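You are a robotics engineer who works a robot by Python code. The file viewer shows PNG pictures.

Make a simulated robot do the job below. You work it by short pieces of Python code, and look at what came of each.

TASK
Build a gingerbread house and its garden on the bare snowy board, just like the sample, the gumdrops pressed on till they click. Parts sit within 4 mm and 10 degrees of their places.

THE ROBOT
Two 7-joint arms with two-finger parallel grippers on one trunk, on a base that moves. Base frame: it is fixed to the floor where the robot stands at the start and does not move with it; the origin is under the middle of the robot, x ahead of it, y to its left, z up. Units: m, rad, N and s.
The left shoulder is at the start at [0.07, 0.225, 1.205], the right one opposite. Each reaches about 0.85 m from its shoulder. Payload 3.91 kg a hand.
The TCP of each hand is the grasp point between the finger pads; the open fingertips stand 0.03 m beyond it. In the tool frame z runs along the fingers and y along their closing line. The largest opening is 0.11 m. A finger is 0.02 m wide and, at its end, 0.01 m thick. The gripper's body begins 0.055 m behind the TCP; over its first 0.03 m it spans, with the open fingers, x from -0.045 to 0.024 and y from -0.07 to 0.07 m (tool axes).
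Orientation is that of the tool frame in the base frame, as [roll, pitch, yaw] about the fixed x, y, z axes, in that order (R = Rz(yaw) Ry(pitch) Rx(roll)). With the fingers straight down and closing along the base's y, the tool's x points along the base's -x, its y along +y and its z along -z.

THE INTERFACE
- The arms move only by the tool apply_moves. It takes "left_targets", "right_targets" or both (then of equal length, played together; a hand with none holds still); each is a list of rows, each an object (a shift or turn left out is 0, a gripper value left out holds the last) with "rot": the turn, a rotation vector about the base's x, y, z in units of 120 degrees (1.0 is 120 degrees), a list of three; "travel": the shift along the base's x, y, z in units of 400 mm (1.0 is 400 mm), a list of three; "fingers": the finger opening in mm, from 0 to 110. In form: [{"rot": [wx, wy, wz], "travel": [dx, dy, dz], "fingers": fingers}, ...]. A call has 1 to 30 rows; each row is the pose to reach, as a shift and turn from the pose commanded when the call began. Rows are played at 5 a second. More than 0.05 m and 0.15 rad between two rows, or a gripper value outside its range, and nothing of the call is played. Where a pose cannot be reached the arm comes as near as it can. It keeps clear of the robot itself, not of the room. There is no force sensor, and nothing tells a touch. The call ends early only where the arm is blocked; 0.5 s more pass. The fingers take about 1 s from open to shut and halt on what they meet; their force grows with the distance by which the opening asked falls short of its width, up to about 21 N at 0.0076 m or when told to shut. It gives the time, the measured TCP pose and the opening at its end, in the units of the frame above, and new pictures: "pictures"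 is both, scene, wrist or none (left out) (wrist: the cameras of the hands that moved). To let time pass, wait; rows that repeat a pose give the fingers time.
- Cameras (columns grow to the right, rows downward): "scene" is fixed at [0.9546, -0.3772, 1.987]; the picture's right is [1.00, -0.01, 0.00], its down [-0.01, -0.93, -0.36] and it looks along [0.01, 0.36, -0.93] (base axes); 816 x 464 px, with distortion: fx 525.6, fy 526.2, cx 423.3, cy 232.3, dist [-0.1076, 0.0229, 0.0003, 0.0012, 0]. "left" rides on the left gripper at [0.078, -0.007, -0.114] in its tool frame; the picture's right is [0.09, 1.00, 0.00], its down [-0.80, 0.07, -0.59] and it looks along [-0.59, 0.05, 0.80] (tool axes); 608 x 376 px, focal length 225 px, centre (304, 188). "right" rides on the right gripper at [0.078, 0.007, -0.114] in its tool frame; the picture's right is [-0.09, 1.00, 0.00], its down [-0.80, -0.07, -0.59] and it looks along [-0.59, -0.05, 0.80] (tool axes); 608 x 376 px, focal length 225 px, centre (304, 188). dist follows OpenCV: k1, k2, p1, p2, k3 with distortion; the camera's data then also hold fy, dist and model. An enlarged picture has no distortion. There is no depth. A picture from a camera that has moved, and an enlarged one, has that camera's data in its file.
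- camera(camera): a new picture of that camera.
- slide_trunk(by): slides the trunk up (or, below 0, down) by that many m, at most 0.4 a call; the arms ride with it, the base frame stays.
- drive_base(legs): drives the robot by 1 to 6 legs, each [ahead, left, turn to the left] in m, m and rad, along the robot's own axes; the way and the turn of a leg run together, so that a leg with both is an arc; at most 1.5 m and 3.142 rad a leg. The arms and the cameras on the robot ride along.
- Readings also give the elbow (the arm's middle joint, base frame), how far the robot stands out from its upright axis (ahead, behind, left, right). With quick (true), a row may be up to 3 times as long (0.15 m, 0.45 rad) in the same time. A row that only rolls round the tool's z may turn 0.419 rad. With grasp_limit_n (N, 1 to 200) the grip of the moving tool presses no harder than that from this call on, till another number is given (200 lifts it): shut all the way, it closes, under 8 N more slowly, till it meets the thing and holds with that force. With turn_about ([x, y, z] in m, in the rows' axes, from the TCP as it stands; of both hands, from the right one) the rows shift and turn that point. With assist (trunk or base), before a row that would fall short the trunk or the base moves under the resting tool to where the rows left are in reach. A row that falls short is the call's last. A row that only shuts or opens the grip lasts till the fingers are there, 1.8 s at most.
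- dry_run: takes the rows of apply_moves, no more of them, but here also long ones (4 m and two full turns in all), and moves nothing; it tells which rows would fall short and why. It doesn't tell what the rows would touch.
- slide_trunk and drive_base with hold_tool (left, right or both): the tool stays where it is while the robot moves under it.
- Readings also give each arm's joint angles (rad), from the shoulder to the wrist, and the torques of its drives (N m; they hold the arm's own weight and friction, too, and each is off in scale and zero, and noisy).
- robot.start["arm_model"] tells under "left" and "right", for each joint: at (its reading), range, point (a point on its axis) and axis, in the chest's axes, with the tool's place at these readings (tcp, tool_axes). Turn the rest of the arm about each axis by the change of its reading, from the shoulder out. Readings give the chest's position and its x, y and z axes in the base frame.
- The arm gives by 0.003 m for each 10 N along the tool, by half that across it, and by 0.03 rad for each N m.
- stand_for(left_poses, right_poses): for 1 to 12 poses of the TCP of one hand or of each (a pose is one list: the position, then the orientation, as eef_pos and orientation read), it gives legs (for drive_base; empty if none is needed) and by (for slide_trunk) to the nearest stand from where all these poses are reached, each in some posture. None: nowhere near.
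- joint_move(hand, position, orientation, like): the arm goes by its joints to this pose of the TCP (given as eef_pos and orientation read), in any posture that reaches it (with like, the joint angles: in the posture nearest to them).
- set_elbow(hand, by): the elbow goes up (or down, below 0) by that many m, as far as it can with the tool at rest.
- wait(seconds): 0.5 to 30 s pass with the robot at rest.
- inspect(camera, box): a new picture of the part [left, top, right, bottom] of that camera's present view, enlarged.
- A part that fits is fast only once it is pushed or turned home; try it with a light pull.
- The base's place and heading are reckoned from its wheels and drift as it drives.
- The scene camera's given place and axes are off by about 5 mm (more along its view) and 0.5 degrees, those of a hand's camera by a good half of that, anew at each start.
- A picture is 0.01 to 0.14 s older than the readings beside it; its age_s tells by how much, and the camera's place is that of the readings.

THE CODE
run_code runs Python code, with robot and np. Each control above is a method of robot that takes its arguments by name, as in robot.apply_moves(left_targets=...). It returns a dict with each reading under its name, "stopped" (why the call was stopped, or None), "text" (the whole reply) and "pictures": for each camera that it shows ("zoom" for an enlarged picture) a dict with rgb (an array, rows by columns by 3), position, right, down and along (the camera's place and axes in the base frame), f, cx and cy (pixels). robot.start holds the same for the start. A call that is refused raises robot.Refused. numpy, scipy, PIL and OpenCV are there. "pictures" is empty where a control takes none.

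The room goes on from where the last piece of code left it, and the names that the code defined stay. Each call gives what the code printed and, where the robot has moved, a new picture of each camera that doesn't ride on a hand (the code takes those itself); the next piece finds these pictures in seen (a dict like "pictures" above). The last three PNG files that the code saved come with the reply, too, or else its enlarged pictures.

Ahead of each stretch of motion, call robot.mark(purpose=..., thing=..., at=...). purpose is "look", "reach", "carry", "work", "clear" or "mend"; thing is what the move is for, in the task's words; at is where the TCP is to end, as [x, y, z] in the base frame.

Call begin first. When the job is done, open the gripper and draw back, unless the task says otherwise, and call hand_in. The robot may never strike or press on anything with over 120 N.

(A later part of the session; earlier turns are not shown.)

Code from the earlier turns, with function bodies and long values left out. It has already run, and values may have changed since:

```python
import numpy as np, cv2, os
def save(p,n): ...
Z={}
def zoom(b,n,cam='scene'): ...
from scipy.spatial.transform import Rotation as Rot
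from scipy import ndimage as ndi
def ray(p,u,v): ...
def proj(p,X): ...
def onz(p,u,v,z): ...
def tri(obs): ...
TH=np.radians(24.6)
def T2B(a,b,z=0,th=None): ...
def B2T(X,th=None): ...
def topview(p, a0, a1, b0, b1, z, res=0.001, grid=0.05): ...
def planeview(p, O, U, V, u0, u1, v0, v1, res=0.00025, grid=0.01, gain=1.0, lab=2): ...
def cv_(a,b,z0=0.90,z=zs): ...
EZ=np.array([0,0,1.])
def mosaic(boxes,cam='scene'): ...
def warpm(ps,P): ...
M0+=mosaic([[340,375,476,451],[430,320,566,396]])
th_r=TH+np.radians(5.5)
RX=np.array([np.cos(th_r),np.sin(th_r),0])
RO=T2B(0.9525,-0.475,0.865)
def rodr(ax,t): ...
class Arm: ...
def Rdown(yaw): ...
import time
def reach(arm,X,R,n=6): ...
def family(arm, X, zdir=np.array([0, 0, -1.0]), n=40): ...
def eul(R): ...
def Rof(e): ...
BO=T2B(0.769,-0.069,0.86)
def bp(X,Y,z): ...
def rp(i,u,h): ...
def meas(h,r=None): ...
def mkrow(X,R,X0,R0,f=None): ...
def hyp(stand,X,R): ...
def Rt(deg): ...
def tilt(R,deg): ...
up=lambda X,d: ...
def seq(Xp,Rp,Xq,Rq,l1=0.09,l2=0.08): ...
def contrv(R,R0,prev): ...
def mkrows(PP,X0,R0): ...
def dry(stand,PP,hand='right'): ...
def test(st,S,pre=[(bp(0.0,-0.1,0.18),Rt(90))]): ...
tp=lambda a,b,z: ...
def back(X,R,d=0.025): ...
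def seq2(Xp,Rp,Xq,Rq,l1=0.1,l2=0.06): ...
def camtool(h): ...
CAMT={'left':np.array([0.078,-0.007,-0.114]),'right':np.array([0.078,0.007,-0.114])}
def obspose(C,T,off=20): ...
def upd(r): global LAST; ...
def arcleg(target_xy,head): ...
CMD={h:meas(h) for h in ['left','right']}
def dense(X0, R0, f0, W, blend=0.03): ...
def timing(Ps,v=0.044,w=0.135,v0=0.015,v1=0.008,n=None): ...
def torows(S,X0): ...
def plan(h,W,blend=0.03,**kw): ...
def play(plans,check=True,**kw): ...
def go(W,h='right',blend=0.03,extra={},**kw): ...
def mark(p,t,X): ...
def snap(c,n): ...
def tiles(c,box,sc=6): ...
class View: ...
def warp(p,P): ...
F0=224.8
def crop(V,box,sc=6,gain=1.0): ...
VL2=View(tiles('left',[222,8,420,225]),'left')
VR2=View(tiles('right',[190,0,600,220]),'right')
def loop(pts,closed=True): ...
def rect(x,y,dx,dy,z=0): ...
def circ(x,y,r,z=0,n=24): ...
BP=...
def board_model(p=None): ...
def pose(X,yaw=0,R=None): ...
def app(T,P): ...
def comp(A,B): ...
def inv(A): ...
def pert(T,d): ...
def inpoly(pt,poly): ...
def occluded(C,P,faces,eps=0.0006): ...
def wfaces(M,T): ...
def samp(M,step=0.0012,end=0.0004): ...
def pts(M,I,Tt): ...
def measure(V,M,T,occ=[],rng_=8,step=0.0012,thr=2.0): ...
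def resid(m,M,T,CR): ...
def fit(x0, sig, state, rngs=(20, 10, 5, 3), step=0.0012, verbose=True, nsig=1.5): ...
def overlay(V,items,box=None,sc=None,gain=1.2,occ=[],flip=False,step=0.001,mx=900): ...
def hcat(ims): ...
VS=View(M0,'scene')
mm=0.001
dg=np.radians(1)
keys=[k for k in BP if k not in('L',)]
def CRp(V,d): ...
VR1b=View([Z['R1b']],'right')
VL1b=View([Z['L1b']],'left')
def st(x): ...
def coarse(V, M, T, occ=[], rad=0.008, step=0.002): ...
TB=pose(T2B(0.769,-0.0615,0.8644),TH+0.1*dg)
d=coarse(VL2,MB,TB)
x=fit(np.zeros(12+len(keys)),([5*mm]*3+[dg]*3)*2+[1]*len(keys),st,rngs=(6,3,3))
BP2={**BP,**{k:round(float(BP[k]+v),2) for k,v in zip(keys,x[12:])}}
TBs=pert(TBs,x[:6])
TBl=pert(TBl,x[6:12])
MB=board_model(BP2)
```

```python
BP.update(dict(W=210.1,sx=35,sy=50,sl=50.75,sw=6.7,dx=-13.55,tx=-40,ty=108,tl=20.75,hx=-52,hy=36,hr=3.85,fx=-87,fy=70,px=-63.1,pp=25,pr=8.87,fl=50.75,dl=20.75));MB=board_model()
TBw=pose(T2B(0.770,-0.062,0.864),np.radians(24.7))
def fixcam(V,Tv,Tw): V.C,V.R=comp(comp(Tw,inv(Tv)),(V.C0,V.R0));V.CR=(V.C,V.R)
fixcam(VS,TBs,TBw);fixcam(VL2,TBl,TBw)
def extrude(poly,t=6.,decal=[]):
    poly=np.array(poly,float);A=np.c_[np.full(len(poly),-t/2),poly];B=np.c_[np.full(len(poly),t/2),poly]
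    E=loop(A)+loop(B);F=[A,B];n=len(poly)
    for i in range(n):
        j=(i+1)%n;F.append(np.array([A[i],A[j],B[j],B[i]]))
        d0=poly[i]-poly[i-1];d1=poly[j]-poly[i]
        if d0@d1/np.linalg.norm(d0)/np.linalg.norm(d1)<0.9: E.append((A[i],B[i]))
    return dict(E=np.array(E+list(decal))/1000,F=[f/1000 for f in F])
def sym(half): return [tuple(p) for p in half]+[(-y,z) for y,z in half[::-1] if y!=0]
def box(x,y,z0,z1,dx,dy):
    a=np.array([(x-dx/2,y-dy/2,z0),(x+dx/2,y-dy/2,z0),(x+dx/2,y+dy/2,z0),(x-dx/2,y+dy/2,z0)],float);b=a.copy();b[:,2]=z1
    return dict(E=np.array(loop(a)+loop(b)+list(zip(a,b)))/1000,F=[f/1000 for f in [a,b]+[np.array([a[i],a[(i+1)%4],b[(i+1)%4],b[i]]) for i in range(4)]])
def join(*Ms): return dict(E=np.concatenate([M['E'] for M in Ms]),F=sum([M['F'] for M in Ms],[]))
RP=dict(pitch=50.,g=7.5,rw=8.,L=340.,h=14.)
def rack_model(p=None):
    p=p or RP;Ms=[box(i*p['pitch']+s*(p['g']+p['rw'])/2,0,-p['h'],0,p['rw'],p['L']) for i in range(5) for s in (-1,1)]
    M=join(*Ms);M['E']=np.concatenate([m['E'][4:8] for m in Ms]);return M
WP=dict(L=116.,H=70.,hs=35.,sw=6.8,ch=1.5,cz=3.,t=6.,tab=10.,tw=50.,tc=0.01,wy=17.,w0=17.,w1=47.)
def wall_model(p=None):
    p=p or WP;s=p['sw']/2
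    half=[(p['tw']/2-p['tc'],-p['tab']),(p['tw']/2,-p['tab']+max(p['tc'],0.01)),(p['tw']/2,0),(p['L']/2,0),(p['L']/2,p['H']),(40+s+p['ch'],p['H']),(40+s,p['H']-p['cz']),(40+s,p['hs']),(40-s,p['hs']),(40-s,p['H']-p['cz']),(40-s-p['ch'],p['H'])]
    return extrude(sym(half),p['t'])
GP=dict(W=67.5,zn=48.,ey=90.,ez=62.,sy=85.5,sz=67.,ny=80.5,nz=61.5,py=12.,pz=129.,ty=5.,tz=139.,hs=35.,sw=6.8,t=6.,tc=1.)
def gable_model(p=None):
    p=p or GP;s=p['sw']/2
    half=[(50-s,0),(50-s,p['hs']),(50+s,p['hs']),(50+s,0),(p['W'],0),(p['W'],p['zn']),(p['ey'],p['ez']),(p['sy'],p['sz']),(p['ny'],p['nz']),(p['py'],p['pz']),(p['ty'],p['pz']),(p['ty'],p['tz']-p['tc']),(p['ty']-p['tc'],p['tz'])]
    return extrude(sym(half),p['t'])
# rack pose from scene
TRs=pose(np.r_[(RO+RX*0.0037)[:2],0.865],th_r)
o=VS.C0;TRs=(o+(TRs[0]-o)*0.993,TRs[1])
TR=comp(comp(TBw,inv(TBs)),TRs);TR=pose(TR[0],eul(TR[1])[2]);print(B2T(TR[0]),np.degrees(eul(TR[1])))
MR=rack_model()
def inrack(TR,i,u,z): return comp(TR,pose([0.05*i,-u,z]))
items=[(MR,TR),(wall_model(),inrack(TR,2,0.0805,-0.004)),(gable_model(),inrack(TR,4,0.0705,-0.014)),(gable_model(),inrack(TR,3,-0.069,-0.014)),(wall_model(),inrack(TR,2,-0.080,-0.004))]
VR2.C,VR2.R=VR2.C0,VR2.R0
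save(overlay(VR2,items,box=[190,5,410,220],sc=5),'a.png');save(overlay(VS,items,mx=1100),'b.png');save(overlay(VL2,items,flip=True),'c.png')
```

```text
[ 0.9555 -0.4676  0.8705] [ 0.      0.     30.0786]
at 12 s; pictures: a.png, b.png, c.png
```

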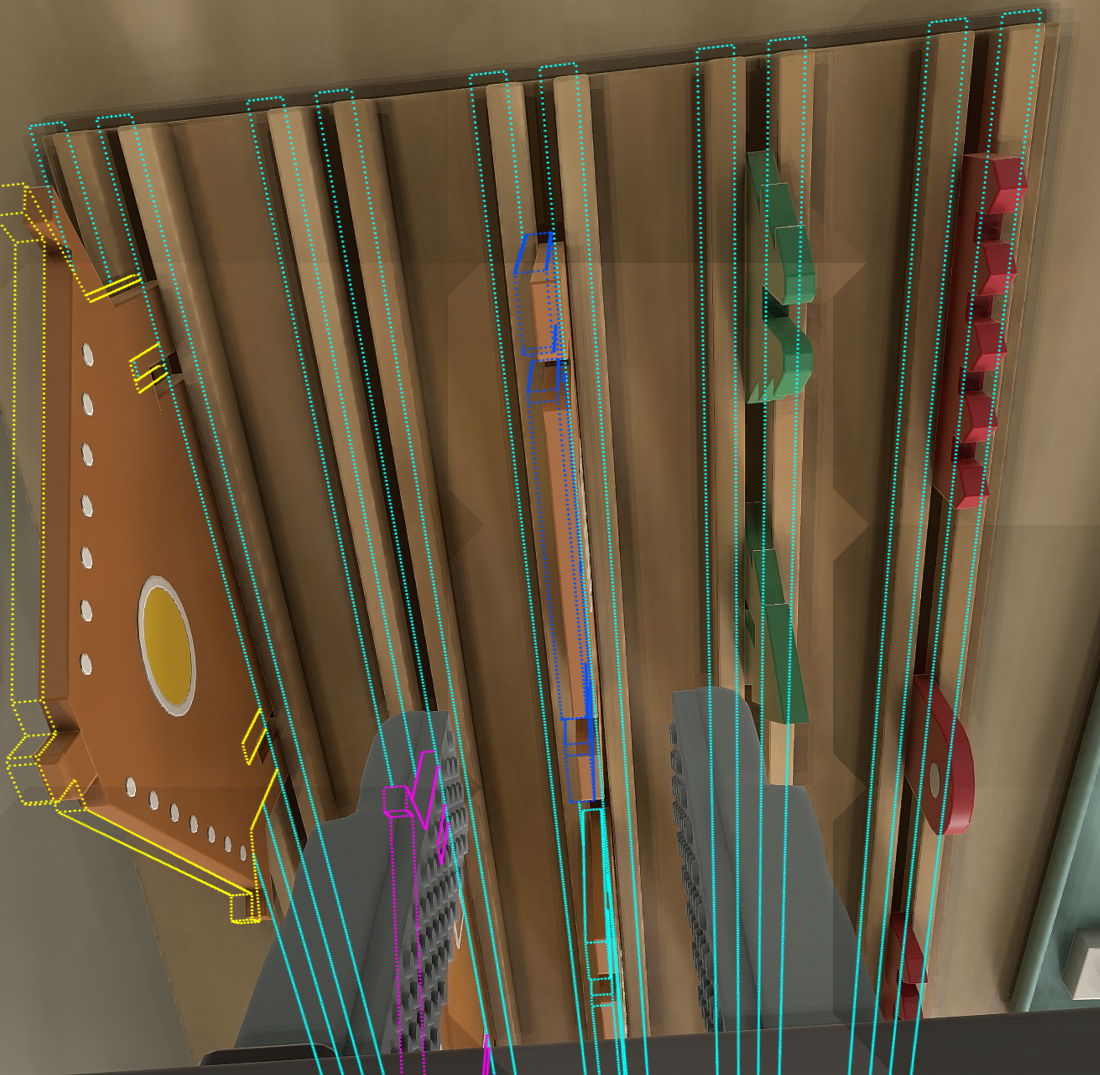

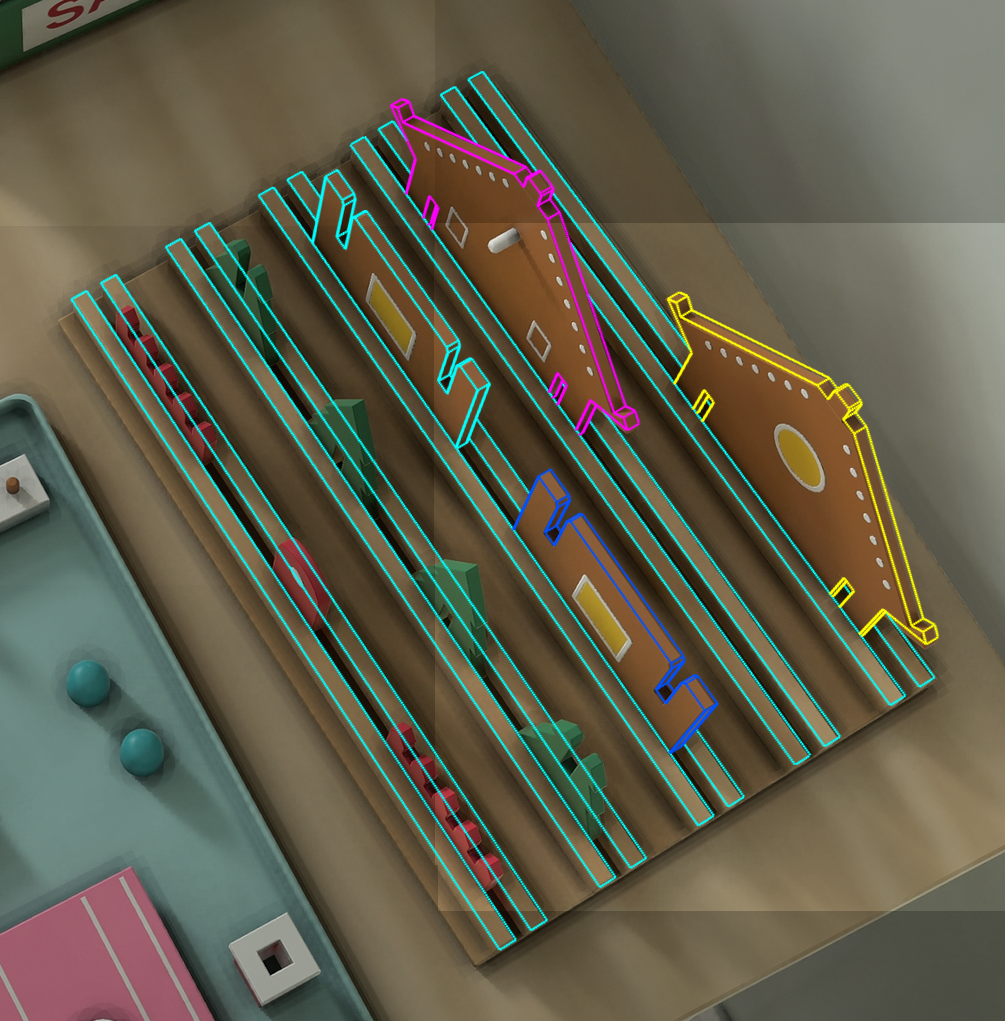

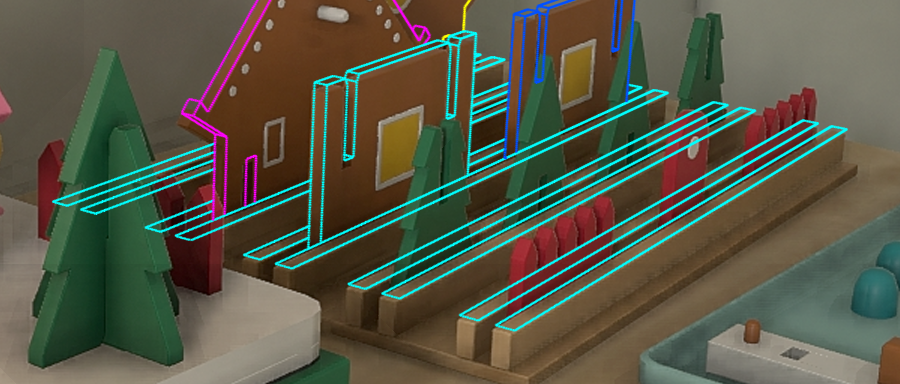

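```python
TP=dict(b=28.,z1=25.,i1=18.,o1=21.,z2=50.,i2=12.,o2=15.,zt=86.,tw=0.6,zl=62.,hs=31.5,hu=31.5,sw=6.8,ch=1.5,cz=3.,t=6.,tab=10.,tb=20.,tc=0.01,cb=0.01)
def tabpts(w,d,c): c=max(c,0.01);return [(w/2-c,-d),(w/2,-d+c),(w/2,0)]
def treeL_model(p=None):
    p=p or TP;s=p['sw']/2;yl=p['o2']+(p['tw']-p['o2'])*(p['zl']-p['z2'])/(p['zt']-p['z2'])
    return extrude(sym(tabpts(p['tb'],p['tab'],p['tc'])+[(p['b'],0),(p['i1'],p['z1']),(p['o1'],p['z1']),(p['i2'],p['z2']),(p['o2'],p['z2']),(p.get('yl',yl),p['zl']),(s+p['ch'],p['zl']),(s,p['zl']-p['cz']),(s,p['hs'])]),p['t'])
def treeU_model(p=None):
    p=p or TP;s=p['sw']/2;c=max(p['cb'],0.01)
    return extrude(sym([(s,p['hu']),(s,c*2),(s+c,0),(p['b'],0),(p['i1'],p['z1']),(p['o1'],p['z1']),(p['i2'],p['z2']),(p['o2'],p['z2']),(p['tw'],p['zt'])]),p['t'])
FP=dict(pw=5.,pp=16.,zn=17.,zs=26.,zt=33.,t=6.,tab=10.,tw=50.,tc=0.01)
def fence_model(p=None):
    p=p or FP;w,q=p['pw'],p['pp']
    return extrude(sym(tabpts(p['tw'],p['tab'],p['tc'])+[(2*q+w,0),(2*q+w,p['zs']),(2*q,p['zt']),(2*q-w,p['zs']),(2*q-w,p['zn']),(q+w,p['zn']),(q+w,p['zs']),(q,p['zt']),(q-w,p['zs']),(q-w,p['zn']),(w,p['zn']),(w,p['zs']),(0,p['zt'])]),p['t'])
DP=dict(w=16.,zc=34.,t=6.,tab=10.,tw=20.,tc=0.01)
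def door_model(p=None):
    p=p or DP
    return extrude(sym(tabpts(p['tw'],p['tab'],p['tc'])+[(p['w'],0)]+[(p['w']*np.cos(a) if a<1.57 else 0,p['zc']+p['w']*np.sin(a)) for a in np.linspace(0,np.pi/2,7)]),p['t'])
def fingerboxes(w):
    # rough occluders in the tool frame (mm)
    Ms=[]
    for s in (-1,1):
        Ms+=[box(0,s*(w/2+5.3),10,31.5,23,12),box(0,s*(w/2+8.5),-20,14,25,18.5),box(0,s*(w/2+11),-58,-20,28,23.5)]
    Ms+=[box(-10.5,0,-200,-53,72,145)]
    return join(*Ms)
TCAM={h:(CAMT[h].copy(),Rot.from_matrix(np.array([[sg*0.0877,-0.8008,-0.5925],[0.9961,sg*0.0705,sg*0.0522],[0,-0.5948,0.8039]])).as_matrix()) for h,sg in (('left',1),('right',-1))}
def setmask(V,w=None):
    w=V.w*1000 if w is None else w
    F=wfaces(fingerboxes(w),inv(TCAM[V.cam]));im=np.zeros((376*2,608*2),np.uint8)
    for f in F:
        f=f.copy();f[:,2]=np.maximum(f[:,2],0.005);cv2.fillPoly(im,[np.clip((f[:,:2]/f[:,2:]*F0+[304,188])*2,-3e4,3e4).astype(np.int32)],1)
    def mask(xy):
        q=((xy*F0+[304,188])*2).astype(int);return im[np.clip(q[:,1],0,751),np.clip(q[:,0],0,1215)]>0
    V.mask=mask
setmask(VR2);setmask(VL2)
VR1=View([Z['R1r'],Z['R1b']],'right');setmask(VR1,110)
PIECES={'wallR':(2,0.0805,-0.004,'wall'),'wallL':(2,-0.080,-0.004,'wall'),'gabB':(4,0.0705,-0.014,'gable'),'gabF':(3,-0.069,-0.014,'gable'),
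 'treeL':(1,-0.1245,-0.004,'treeL'),'treeL2':(1,-0.042,-0.014,'treeU'),'treeR2':(1,0.042,-0.014,'treeU'),'treeR':(1,0.1245,-0.004,'treeL'),
 'fenceL':(0,-0.110,-0.004,'fence'),'door':(0,0,-0.004,'door'),'fenceR':(0,0.110,-0.004,'fence')}
def models(PS=None):
    PS=PS or PAR
    return dict(wall=wall_model(PS['W']),gable=gable_model(PS['G']),treeL=treeL_model(PS['T']),treeU=treeU_model(PS['T']),fence=fence_model(PS['F']),door=door_model(PS['D']),rack=rack_model(PS['R']))
PAR=dict(W=WP,G=GP,T=TP,F=FP,D=DP,R=RP)
def xf(M,T): return dict(E=app(T,M['E']),F=wfaces(M,T))
def rackall(MS,loc,names=None):
    return join(MS['rack'],*[xf(MS[PIECES[k][3]],loc[k]) for k in (names if names is not None else PIECES)])
LOC={k:pose([0.05*v[0],-v[1],v[2]]) for k,v in PIECES.items()}
MA=rackall(models(),LOC)
for V in (VR2,VR1):
    V.C,V.R=V.C0,V.R0;d=coarse(V,MA,TR);print(d);CR=(V.C0-d,V.R0)
    x=fit(np.zeros(6),[3*mm]*3+[0.5*dg]*3,lambda x:[(V,pert(CR,x),MA,TR,[])],rngs=(10,6,4),step=0.002);V.CR=(V.C,V.R)
    print(B2T(V.C-V.C0),np.degrees(B2T(Rot.from_matrix(V.R@V.R0.T).as_rotvec())))
save(overlay(VR2,[(MA,TR)],box=[190,5,410,220],sc=5),'a.png');save(overlay(VL2,[(MA,TR)],flip=True,box=[255,150,345,220]),'c.png')
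```

```text
[-0.0034  0.0004  0.0006]
right 2235/3076 med 0.75
[ 0.0035 -0.0002  0.0036] [-0.2876  0.0835  0.0978]
[-0.0012  0.0022 -0.0009]
right 4621/5106 med 0.38
[0.0026 0.0007 0.0048] [-0.177   0.3594  0.112 ]
at 12 s; pictures: a.png, c.png
```

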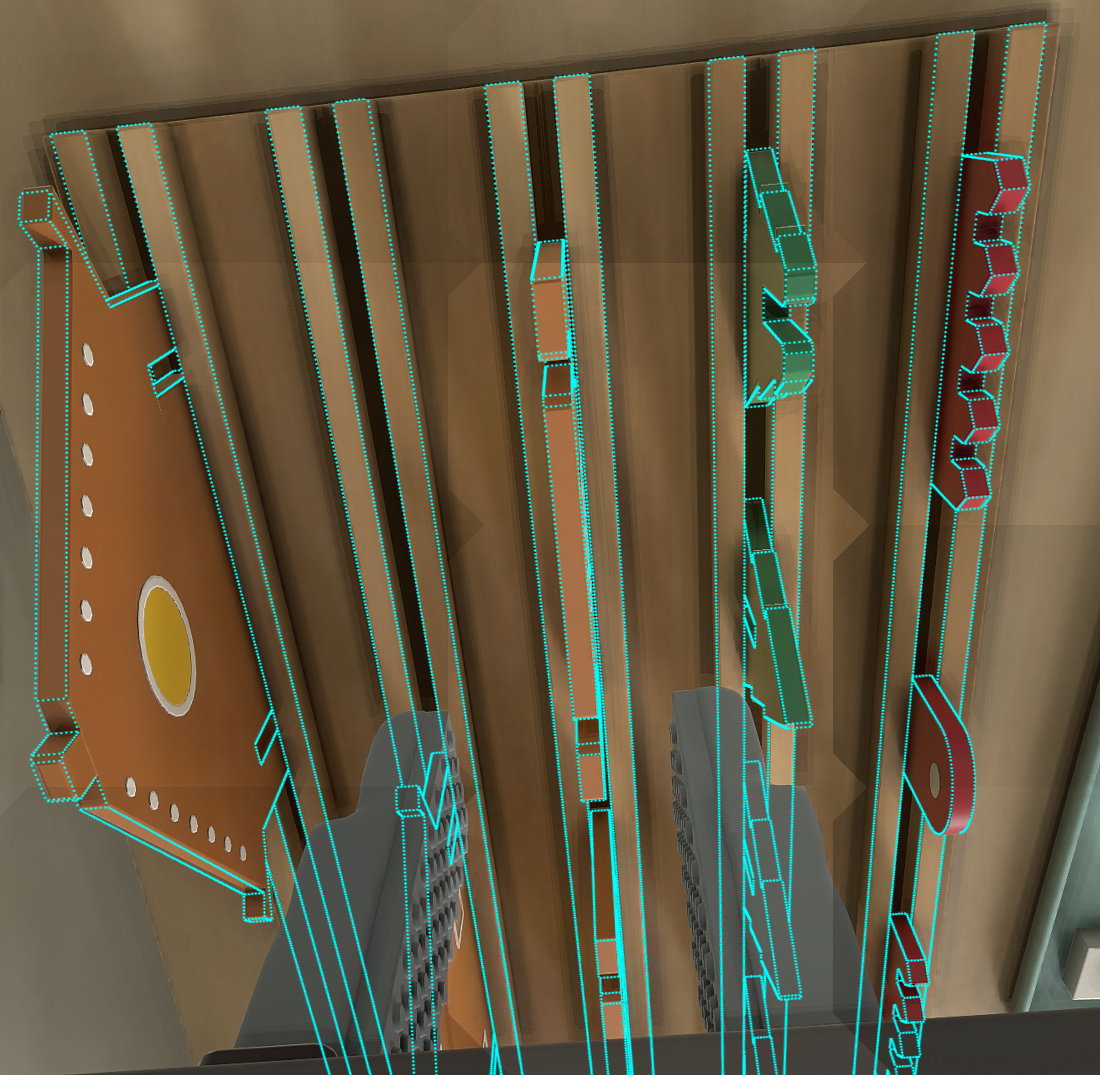

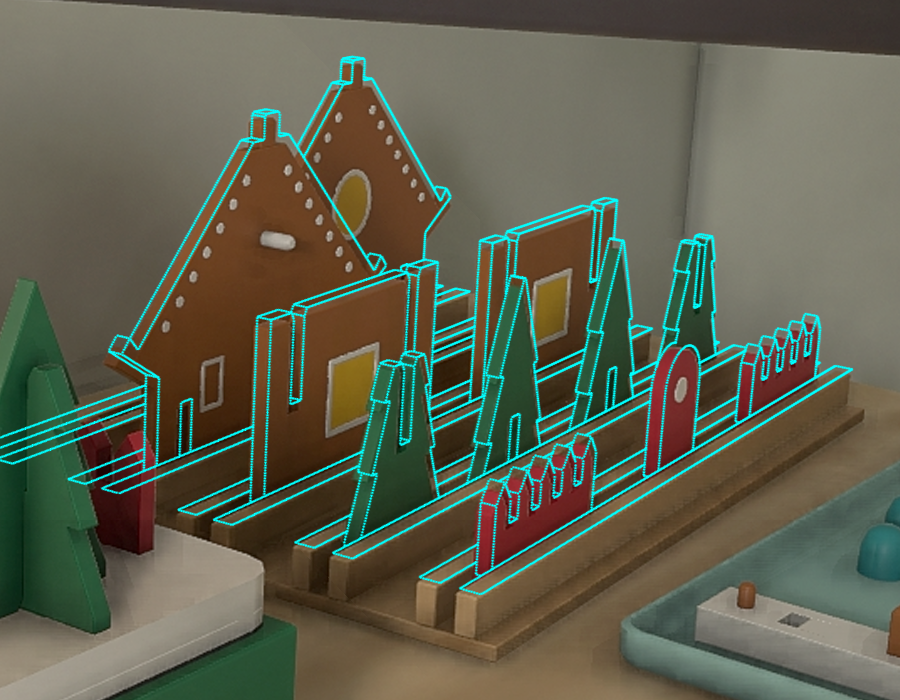

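```python
import copy
free=[('W',k) for k in ['L','H','hs','sw','ch','cz','t']]+[('G',k) for k in ['W','zn','ey','ez','sy','sz','ny','nz','py','pz','ty','tz','hs','sw','t']]+[('T',k) for k in ['b','z1','i1','o1','z2','i2','o2','zt','tw','zl','hs','hu','sw','ch','cz','t','yl']]+[('F',k) for k in ['pw','pp','zn','zs','zt','t']]+[('D',k) for k in ['w','zc','t']]+[('R',k) for k in ['pitch','g','rw','L']]
TP['yl']=10.
names=list(PIECES);VV=[VS,VL2,VR2,VR1]
def unpack(x):
    PS=copy.deepcopy(PAR);n=len(free)
    for (a,k),v in zip(free,x[:n]): PS[a][k]+=v
    loc={}
    for i,k in enumerate(names):
        dz=x[n+2*len(names)] if PIECES[k][3]=='treeL' else 0
        loc[k]=pert(LOC[k],np.r_[x[n+2*i],x[n+2*i+1],dz,0,0,0])
    n+=2*len(names)+1
    T=pert(TR,np.r_[x[n:n+3],0,0,x[n+3]]);n+=4
    return PS,loc,T,[pert(V.CR,x[n+6*i:n+6*i+6]) for i,V in enumerate(VV)]
def st(x):
    PS,loc,T,CRs=unpack(x);M=rackall(models(PS),loc)
    return [(V,CR,M,T,[]) for V,CR in zip(VV,CRs)]+[(V,CR,MB,TBw,[]) for V,CR in zip(VV,CRs) if V is not VR2]
sig=[1.]*len(free)+[0.4*mm,1*mm]*len(names)+[2*mm]+[3*mm]*3+[0.5*dg]+([3*mm]*3+[0.3*dg]*3)*4
t0=time.time()
x=fit(np.zeros(len(sig)),sig,st,rngs=(8,5,3),step=0.0015);print(time.time()-t0)
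PS,loc,T,CRs=unpack(x)
for a in PS: print(a,{k:round(float(v),2) for k,v in PS[a].items()})
for k in names: print(k,loc[k][0]*1000)
print(B2T(T[0]),np.degrees(eul(T[1])))
for V in VV: print(V.cam,B2T(V.C-V.C0)*1000,np.degrees(B2T(Rot.from_matrix(V.R@V.R0.T).as_rotvec())))
MA=rackall(models(PS),loc)
save(overlay(VR2,[(MA,T)],box=[190,5,410,220],sc=5),'a.png');save(overlay(VL2,[(MA,T)],flip=True,box=[255,150,345,220]),'c.png')
```

```text
scene 6807/7023 med 0.21 | left 4050/4446 med 0.18 | right 3875/4109 med 0.35 | right 6420/6843 med 0.24 | scene 1022/1022 med 0.09 | left 1001/1022 med 0.06 | right 376/376 med 0.08
8.29832935333252
W {'L': 116.24, 'H': 68.35, 'hs': 33.45, 'sw': 6.69, 'ch': 2.04, 'cz': 2.97, 't': 6.02, 'tab': 10.0, 'tw': 50.0, 'tc': 0.01, 'wy': 17.0, 'w0': 17.0, 'w1': 47.0}
G {'W': 68.09, 'zn': 45.81, 'ey': 91.07, 'ez': 59.56, 'sy': 85.59, 'sz': 65.04, 'ny': 79.96, 'nz': 59.29, 'py': 11.9, 'pz': 127.49, 'ty': 4.85, 'tz': 138.59, 'hs': 34.43, 'sw': 6.72, 't': 6.1, 'tc': 1.0}
T {'b': 27.9, 'z1': 25.42, 'i1': 17.19, 'o1': 21.93, 'z2': 49.54, 'i2': 11.78, 'o2': 15.86, 'zt': 84.29, 'tw': -0.05, 'zl': 63.36, 'hs': 30.86, 'hu': 31.25, 'sw': 6.86, 'ch': 1.92, 'cz': 2.94, 't': 6.05, 'tab': 10.0, 'tb': 20.0, 'tc': 0.01, 'cb': 0.01, 'yl': 8.71}
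F {'pw': 5.04, 'pp': 16.02, 'zn': 16.34, 'zs': 24.43, 'zt': 31.37, 't': 5.99, 'tab': 10.0, 'tw': 50.0, 'tc': 0.01}
D {'w': 16.2, 'zc': 34.11, 't': 5.88, 'tab': 10.0, 'tw': 20.0, 'tc': 0.01}
R {'pitch': 50.03, 'g': 7.5, 'rw': 7.77, 'L': 340.02, 'h': 14.0}
wallR [100.029  -79.9415  -4.    ]
wallL [100.0382  80.1451  -4.    ]
gabB [199.9852 -69.9466 -14.    ]
gabF [150.0597  70.0324 -14.    ]
treeL [ 50.0877 125.175   -4.9345]
treeL2 [ 50.0648  42.2466 -14.    ]
treeR2 [ 50.1098 -41.7552 -14.    ]
treeR [  50.0957 -124.8089   -4.9345]
fenceL [  0.0841 110.1589  -4.    ]
door [ 0.0365  0.1893 -4.    ]
fenceR [   0.0581 -109.9134   -4.    ]
[ 0.9557 -0.467   0.8687] [ 0.      0.     29.8712]
scene [ 6.7061  1.3675 -3.6718] [ 0.4069  0.2948 -0.0237]
left [-1.1686  2.3317 -1.2708] [-0.3228 -0.0777  0.0092]
right [ 1.9652 -0.096   1.5775] [-0.265  -0.1166 -0.1026]
right [0.7714 2.9051 0.9765] [-0.248   0.0915 -0.1062]
at 12 s; pictures: a.png, c.png
```

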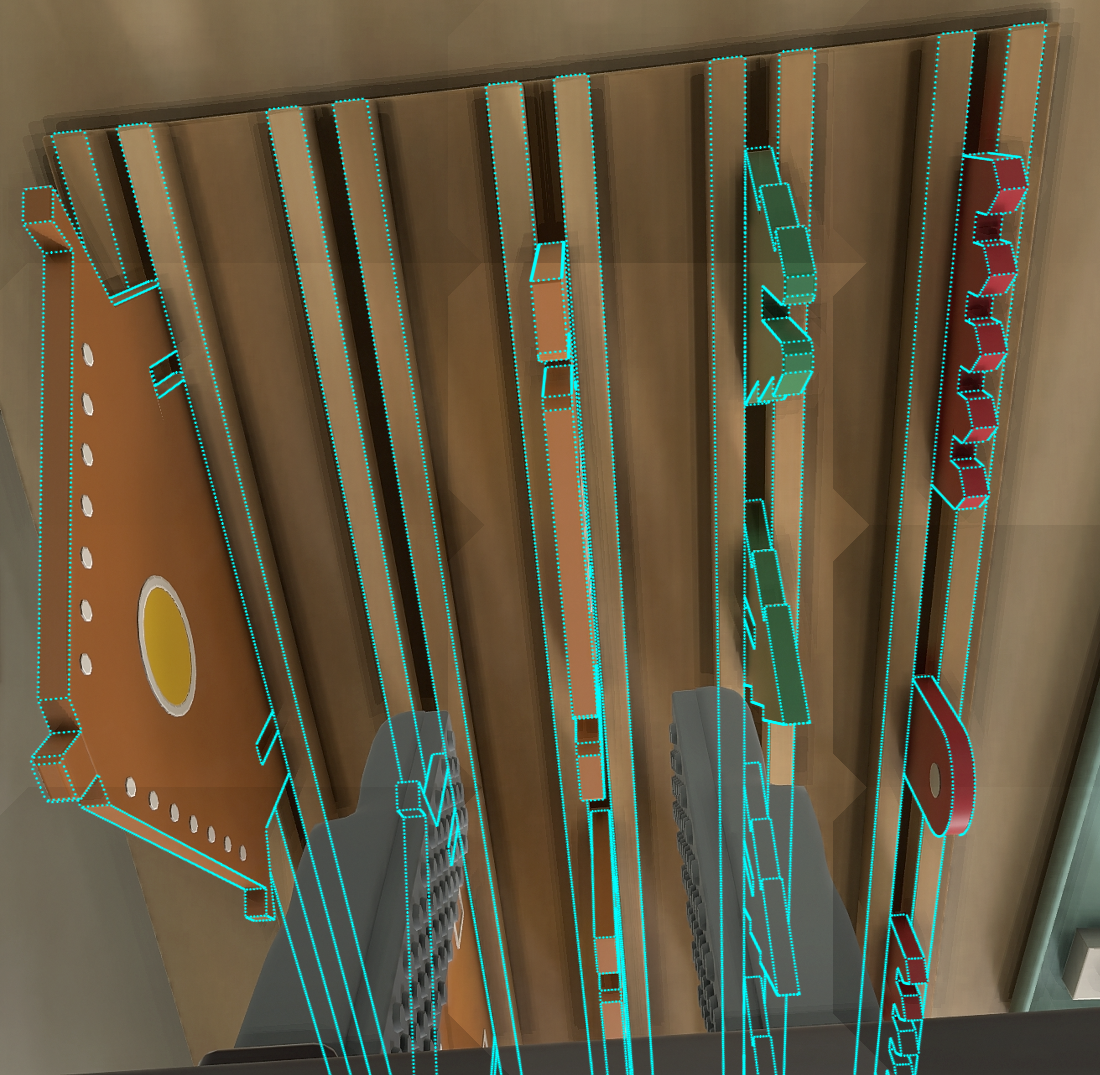

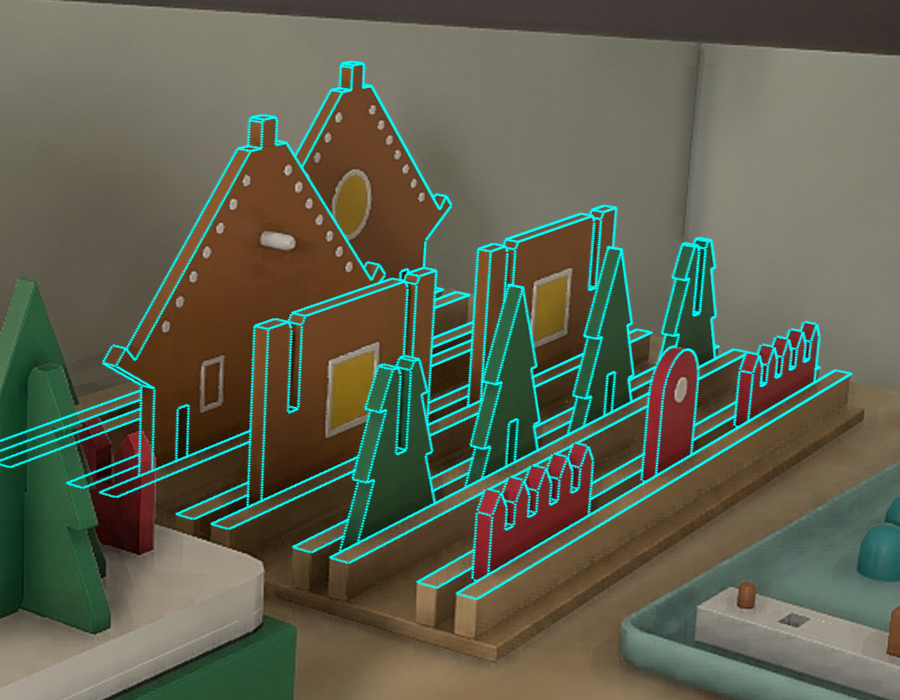

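```python
PAR=PS;LOC=loc;TR=T;MS=models();
for V in VV: V.CR=(V.C,V.R)
def gridcrop(V,box,sc,gain=1.3,g=5):
    im=crop(V,box,sc,gain)
    for u in range(int(np.ceil(box[0]/g))*g,int(box[2]),g):
        cv2.putText(im,str(u),(int((u-box[0])*sc)-10,10),0,0.35,(255,255,0),1)
        for v in range(int(np.ceil(box[1]/g))*g,int(box[3]),g):
            cv2.drawMarker(im,(int((u-box[0])*sc),int((v-box[1])*sc)),(0,255,255),0,3,1)
    for v in range(int(np.ceil(box[1]/g))*g,int(box[3]),g): cv2.putText(im,str(v),(1,int((v-box[1])*sc)+4),0,0.35,(255,255,0),1)
    return im
im=gridcrop(VR2,[255,135,355,200],11,1.6)
Ti=inv(TCAM['right'])
for s in (-1,1):
    for P in [(10,15.15,30),(-10,15.15,30),(10,25.15,30),(10,15.15,0),(-10,15.15,0)]:
        q=app(Ti,np.array(P)*[1,s,1]/1000);uv=(q[:2]/q[2]*F0+[304,188]-[255,135])*11;cv2.circle(im,(int(uv[0]),int(uv[1])),3,(255,0,0),1)
save(im,'a.png')
Vt=View([Z['right1'],Z['R0leg'],Z['R1s']],'right')
save(hcat([gridcrop(Vt,[195,135,245,200],10,1.6),gridcrop(Vt,[365,125,415,190],10,1.6)]),'b.png')
```

```text
at 12 s; pictures: a.png, b.png
```

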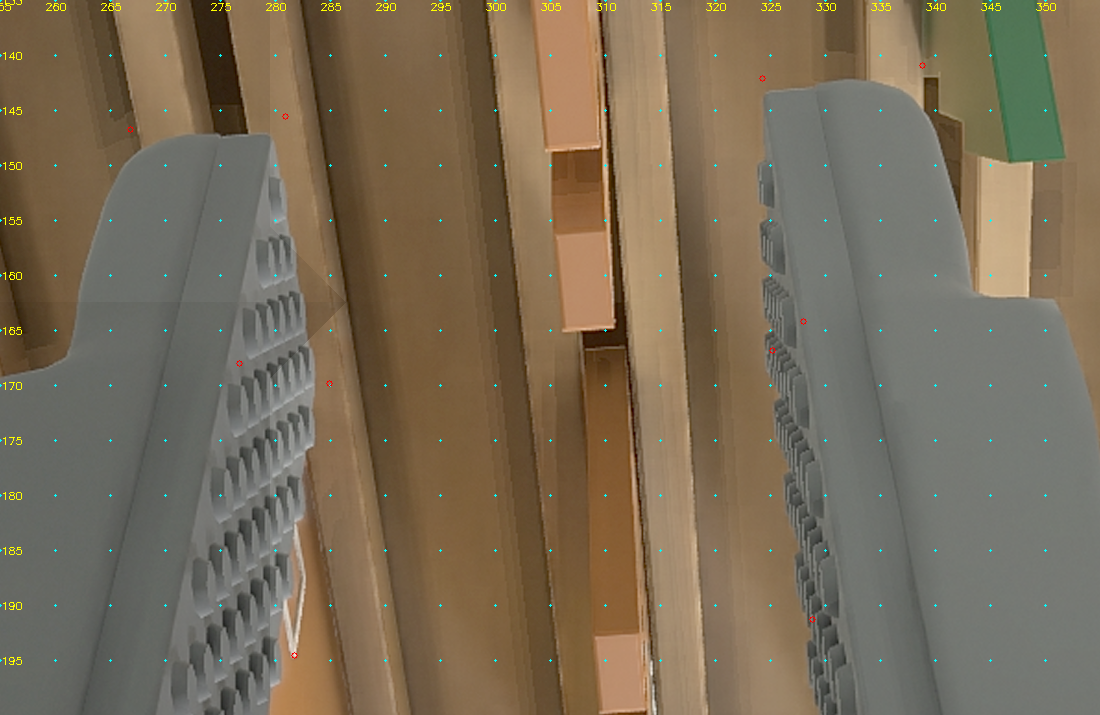

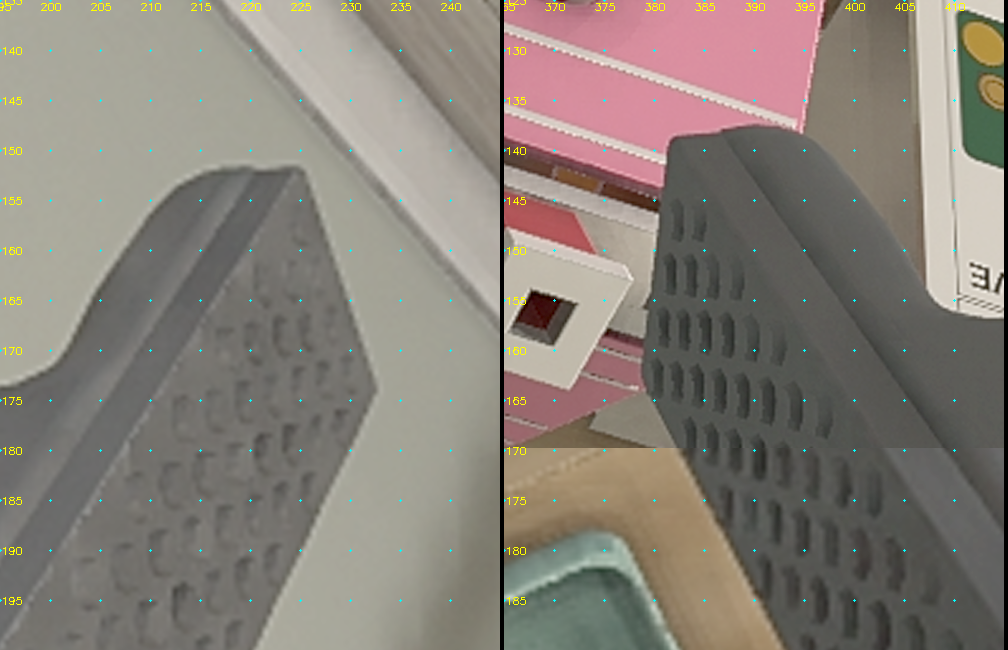

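```python
TIPC=np.array([-1.46,-30.48,159.9])/1000
def setcam(Rc): TCAM['right']=(np.array([0.0098,0,0.0298])-Rc@TIPC,Rc)
RC0=TCAM['right'][1].copy();setcam(RC0);print(TCAM['right'][0])
def toolpose(V): return comp((V.C,V.R),inv(TCAM[V.cam]))
def show(n,T,ref=None):
    if ref is not None: T=comp(inv(ref),T);print(n,np.round(T[0]*1000,2),np.round(np.degrees(eul(T[1])),2))
    else: print(n,np.round(B2T(T[0])*1000,2),np.round(np.degrees(eul(T[1])),2))
def delta(Tdes,Tnow,h='right',cmd=None):
    cmd=cmd or CMD[h];dR=Tdes[1]@Tnow[1].T
    return (cmd[0]+Tdes[0]-Tnow[0],dR@cmd[1])
Tn=toolpose(VR2);show('tool',Tn);show('cmd',CMD['right']);show('meas',meas('right'))
def graspT(k,ztip,y=0,side=90):
    return comp(comp(TR,LOC[k]),pose([0,y,ztip+0.03],R=Rdown(np.radians(side))))
Tg=graspT('wallR',0.044);show('grasp',Tg)
G=delta(Tg,Tn);show('G',G)
mark('reach','side wall',G[0])
r=go([(up(G[0],0.05),G[1],22),(G[0],G[1],22)],v=0.03,blend=0.015)
VR3=View(tiles('right',[250,0,360,220]),'right');setmask(VR3)
def guess(V,Vref):
    # predicted camera pose from a refined earlier view and the commanded move since
    Tt=toolpose(Vref);dR=V.cmd[1]@Vref.cmd[1].T
    return comp((Tt[0]+V.cmd[0]-Vref.cmd[0],dR@Tt[1]),TCAM[V.cam])
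def fitcam(V,CR,items,occ=[],rngs=(12,6,3),co=0.004,step=0.0012,sg=(2*mm,0.4*dg),verbose=True):
    V.C,V.R=CR
    if co: CR=(CR[0]-coarse(V,join(*[xf(M,T) for M,T in items]),pose([0,0,0]),occ,rad=co),CR[1])
    M=join(*[xf(M,T) for M,T in items]);I0=pose([0,0,0])
    fit(np.zeros(6),[sg[0]]*3+[sg[1]]*3,lambda x:[(V,pert(CR,x),M,I0,occ)],rngs=rngs,step=step,verbose=verbose);V.CR=(V.C,V.R)
fitcam(VR3,guess(VR3,VR2),[(MA,TR)]);Tn=toolpose(VR3);show('tool rel grasp',Tn,Tg)
save(overlay(VR3,[(MA,TR)],box=[220,0,390,220],sc=4.5),'a.png')
```

```text
[ 0.08    0.0076 -0.1169]
tool [1063.66 -544.37 1063.52] [-179.96   -0.5   -60.24]
cmd [1063.29 -545.71 1062.  ] [180.    0.  -59.9]
meas [1061.1 -546.3 1064.8] [179.85  -0.29 -60.22]
grasp [1062.61 -537.46  938.74] [180.     0.   -60.13]
G [1062.24 -538.8   937.22] [179.97   0.5  -59.79]
right rows 6 T [ 1.0605 -0.5411  0.9388] err mm [-1.7 -2.3  1.6] deg [ 0.    0.12 -0.02] w 0.0231 stopped None
right 1127/1180 med 0.35
tool rel grasp [ 0.53 -0.48  1.72] [-0.02 -0.36 -0.18]
at 14 s; pictures: scene, a.png
```

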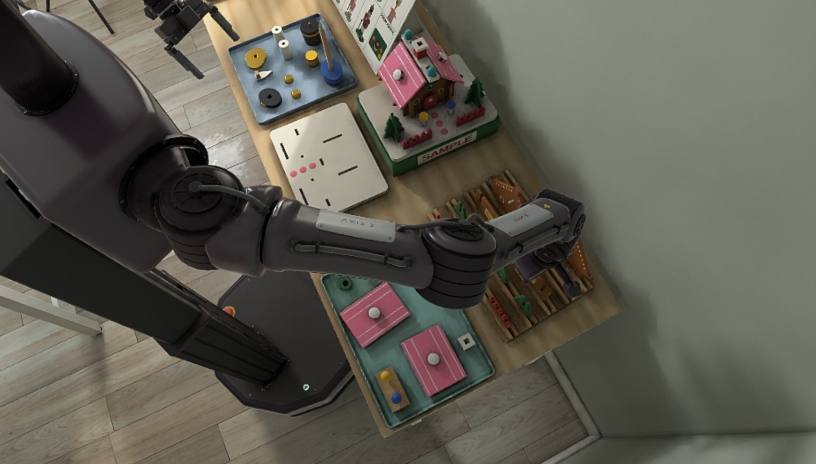

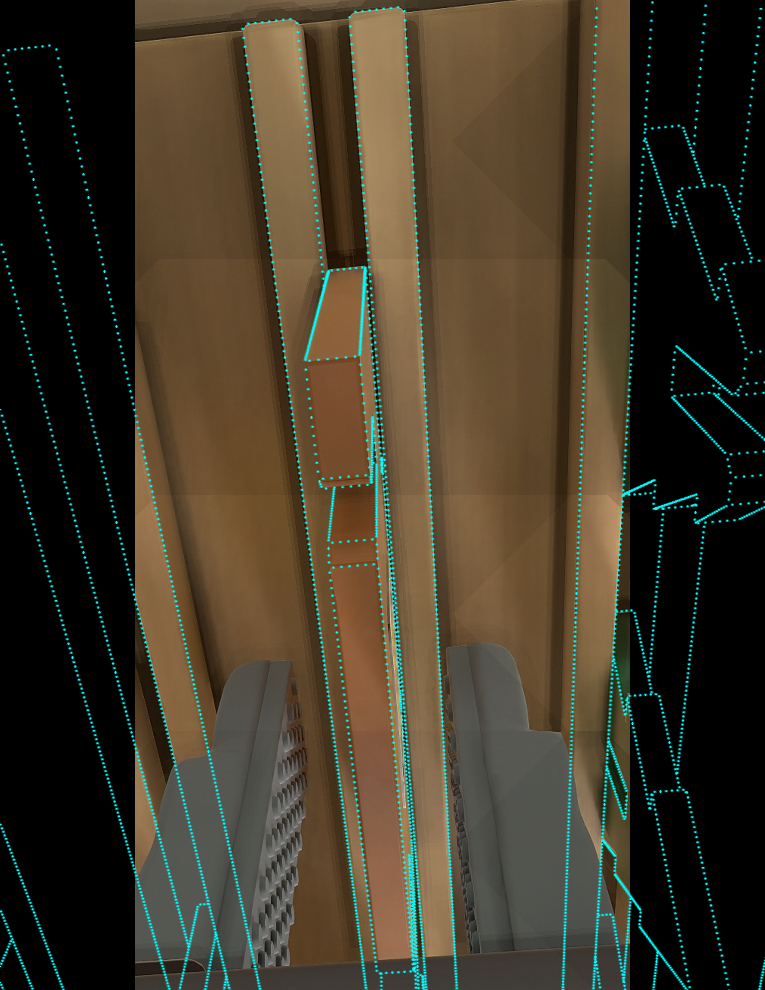

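```python
def fingers(w,h='right',n=1,**kw):
    S=np.array([np.r_[CMD[h][0],0,0,0,w]]*n);return play({h:S},check=False,**kw)
r=fingers(0)
VR4=View(tiles('right',[210,0,400,220]),'right');setmask(VR4,6)
others=[k for k in PIECES if k!='wallR']
Tw=comp(TR,LOC['wallR'])
fitcam(VR4,guess(VR4,VR3),[(rackall(MS,LOC,others),TR)],occ=wfaces(MS['wall'],Tw));Tn=toolpose(VR4);show('tool rel grasp',Tn,Tg)
x=fit(np.zeros(6),[1*mm]*3+[1*dg]*3,lambda x:[(VR4,VR4.CR,MS['wall'],pert(Tw,x),wfaces(MS['rack'],TR))],rngs=(8,5,3));print(x[:3]*1000,np.degrees(x[3:]),fit.sd[:3]*1000,np.degrees(fit.sd[3:]))
Tw2=pert(Tw,x);show('wall in tool',Tw2,Tn)
save(overlay(VR4,[(MS['wall'],Tw2),(rackall(MS,LOC,others),TR)],box=[210,0,400,220],sc=4.5),'a.png')
```

```text
right rows 1 T [ 1.0608 -0.5409  0.9388] err mm [-1.4 -2.1  1.6] deg [ 0.06  0.12 -0.02] w 0.0055 stopped None
right 1594/1727 med 0.48
tool rel grasp [ 0.3  -0.73  1.17] [-0.01 -0.35 -0.12]
right 219/325 med 0.66
[ 0.3126 -1.6324 -0.0202] [-1.0213 -1.0211  0.1909] [0.0426 0.2681 0.5718] [0.2333 0.0334 0.0569]
wall in tool [ 1.78  0.4  72.84] [178.62   1.03 -90.08]
at 14 s; pictures: scene, a.png
```

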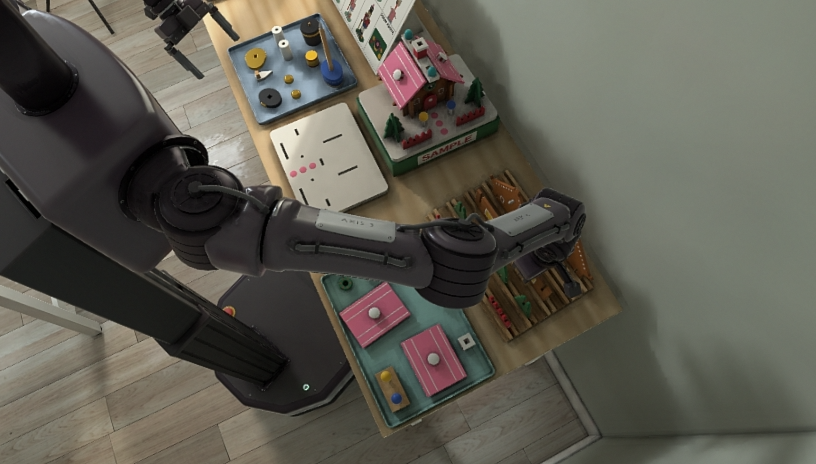

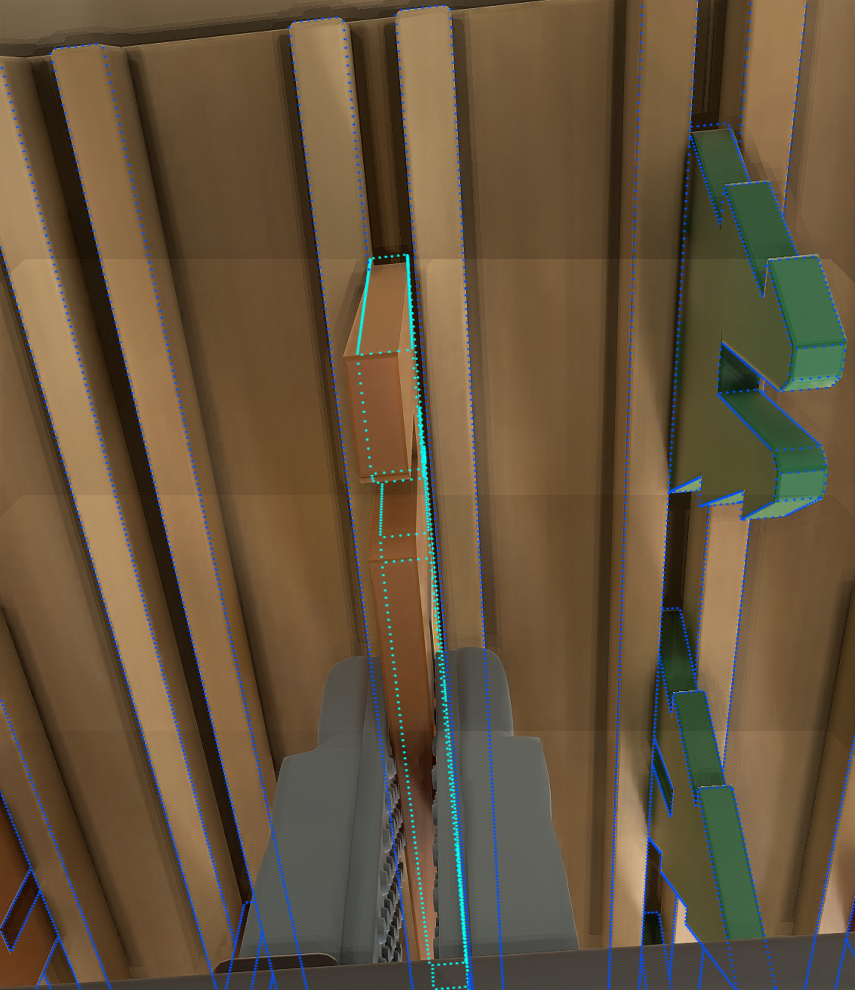

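```python
def snapplane(Tp):
    # part pose in the tool frame -> lay its mid-plane on the tool's y=0 plane
    n=Tp[1][:,0];s=np.sign(n[1]);R=Rot.align_vectors([[0,s,0]],[n])[0].as_matrix()@Tp[1]
    return (Tp[0]*[1,0,1],R)
H=snapplane(comp(inv(Tn),Tw));show('H0',H,pose([0,0,0]))
x=fit(np.zeros(6),[0.4*mm,0.5*mm,0.3*mm,0.2*dg,0.5*dg,0.5*dg],lambda x:[(VR4,VR4.CR,MS['wall'],pert(comp(Tn,H),x),wfaces(MS['rack'],TR))],rngs=(8,5,3),step=0.0006);print(x[:3]*1000,np.degrees(x[3:]),fit.sd[:3]*1000,np.degrees(fit.sd[3:]))
H=pert(H,x);Tw2=comp(Tn,H);show('wall in tool',Tw2,Tn);show('wall moved',Tw2,Tw)
save(overlay(VR4,[(MS['wall'],Tw2)],box=[260,40,340,220],sc=6),'a.png')
```

```text
H0 [ 0.14  0.   72.83] [179.65  -0.   -90.  ]
right 604/639 med 0.20
[-0.2119 -0.4709  0.0057] [-0.185   0.3226 -0.1219] [0.0257 0.0534 0.1984] [0.0501 0.0193 0.035 ]
wall in tool [ 0.61  0.21 72.82] [179.46  -0.32 -89.88]
wall moved [ 0.5  -0.47  0.01] [-0.19  0.34  0.  ]
at 14 s; pictures: a.png
```

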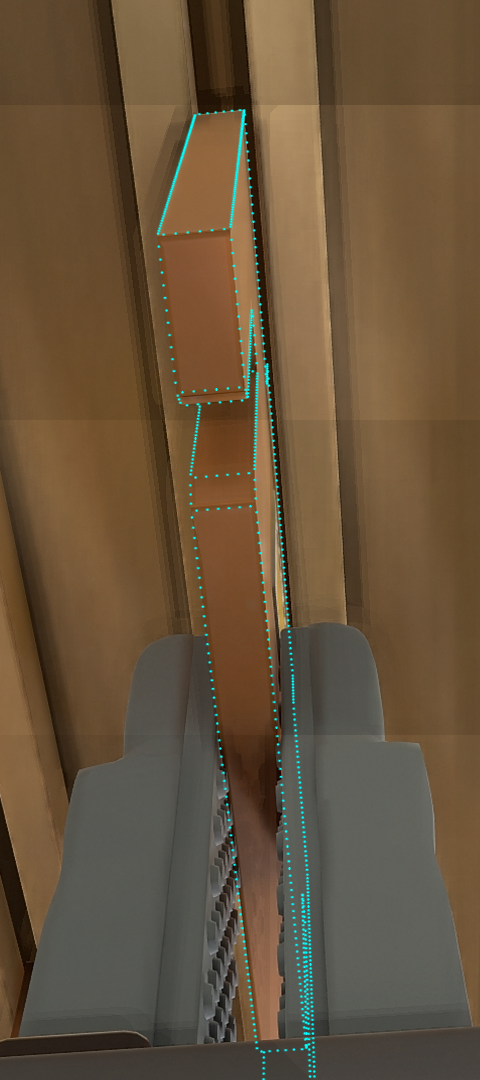

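```python
PLACE={'wallR':pose([0.035,-0.05,0],np.pi/2),'wallL':pose([0.035,0.05,0],np.pi/2),'door':pose([-0.01355,0,0]),'treeL':pose([-0.04,0.108,0]),'treeR':pose([-0.04,-0.108,0]),
 'treeL2':pose([-0.04,0.108,0],np.pi/2),'treeR2':pose([-0.04,-0.108,0],np.pi/2),'fenceL':pose([-0.087,0.07,0]),'fenceR':pose([-0.087,-0.07,0]),'gabB':pose([0.075,0,0]),'gabF':pose([-0.005,0,0])}
def raised(T,d): return (T[0]+EZ*d,T[1])
def placeT(k,d=0): return raised(comp(TBw,PLACE[k]),d)
Th=comp(placeT('wallR',0.022),inv(H));G=delta(Th,Tn);show('G',G)
X0,R0=CMD['right']
mark('carry','side wall',G[0])
zc=X0[2]+0.095
via=T2B(0.83,-0.27,zc-0.02)
r=go([(up(X0,0.095),R0),(via,Rt(160)),(up(G[0],0.03),G[1]),G],blend=0.03)
VR5=View(tiles('right',[150,0,480,220]),'right');setmask(VR5,6)
VL5=View(tiles('left',[225,10,395,190]),'left');setmask(VL5)
Mw=MS['wall'];Tp=placeT('wallR',0.022)
VR5.C,VR5.R=guess(VR5,VR4);VL5.C,VL5.R=VL2.CR
save(overlay(VR5,[(Mw,Tp),(MB,TBw)],box=[150,0,480,220],sc=3.5),'a.png');save(overlay(VL5,[(Mw,Tp),(MB,TBw)],box=[225,10,395,190],flip=True,sc=6),'b.png')
```

```text
G [ 804.03 -113.24  958.48] [-179.7     0.69   25.04]
right rows 17 T [ 0.8016 -0.1154  0.9599] err mm [-2.4 -2.1  1.4] deg [ 0.02 -0.05  0.17] w 0.0055 stopped None
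at 19 s; pictures: scene, a.png, b.png
```

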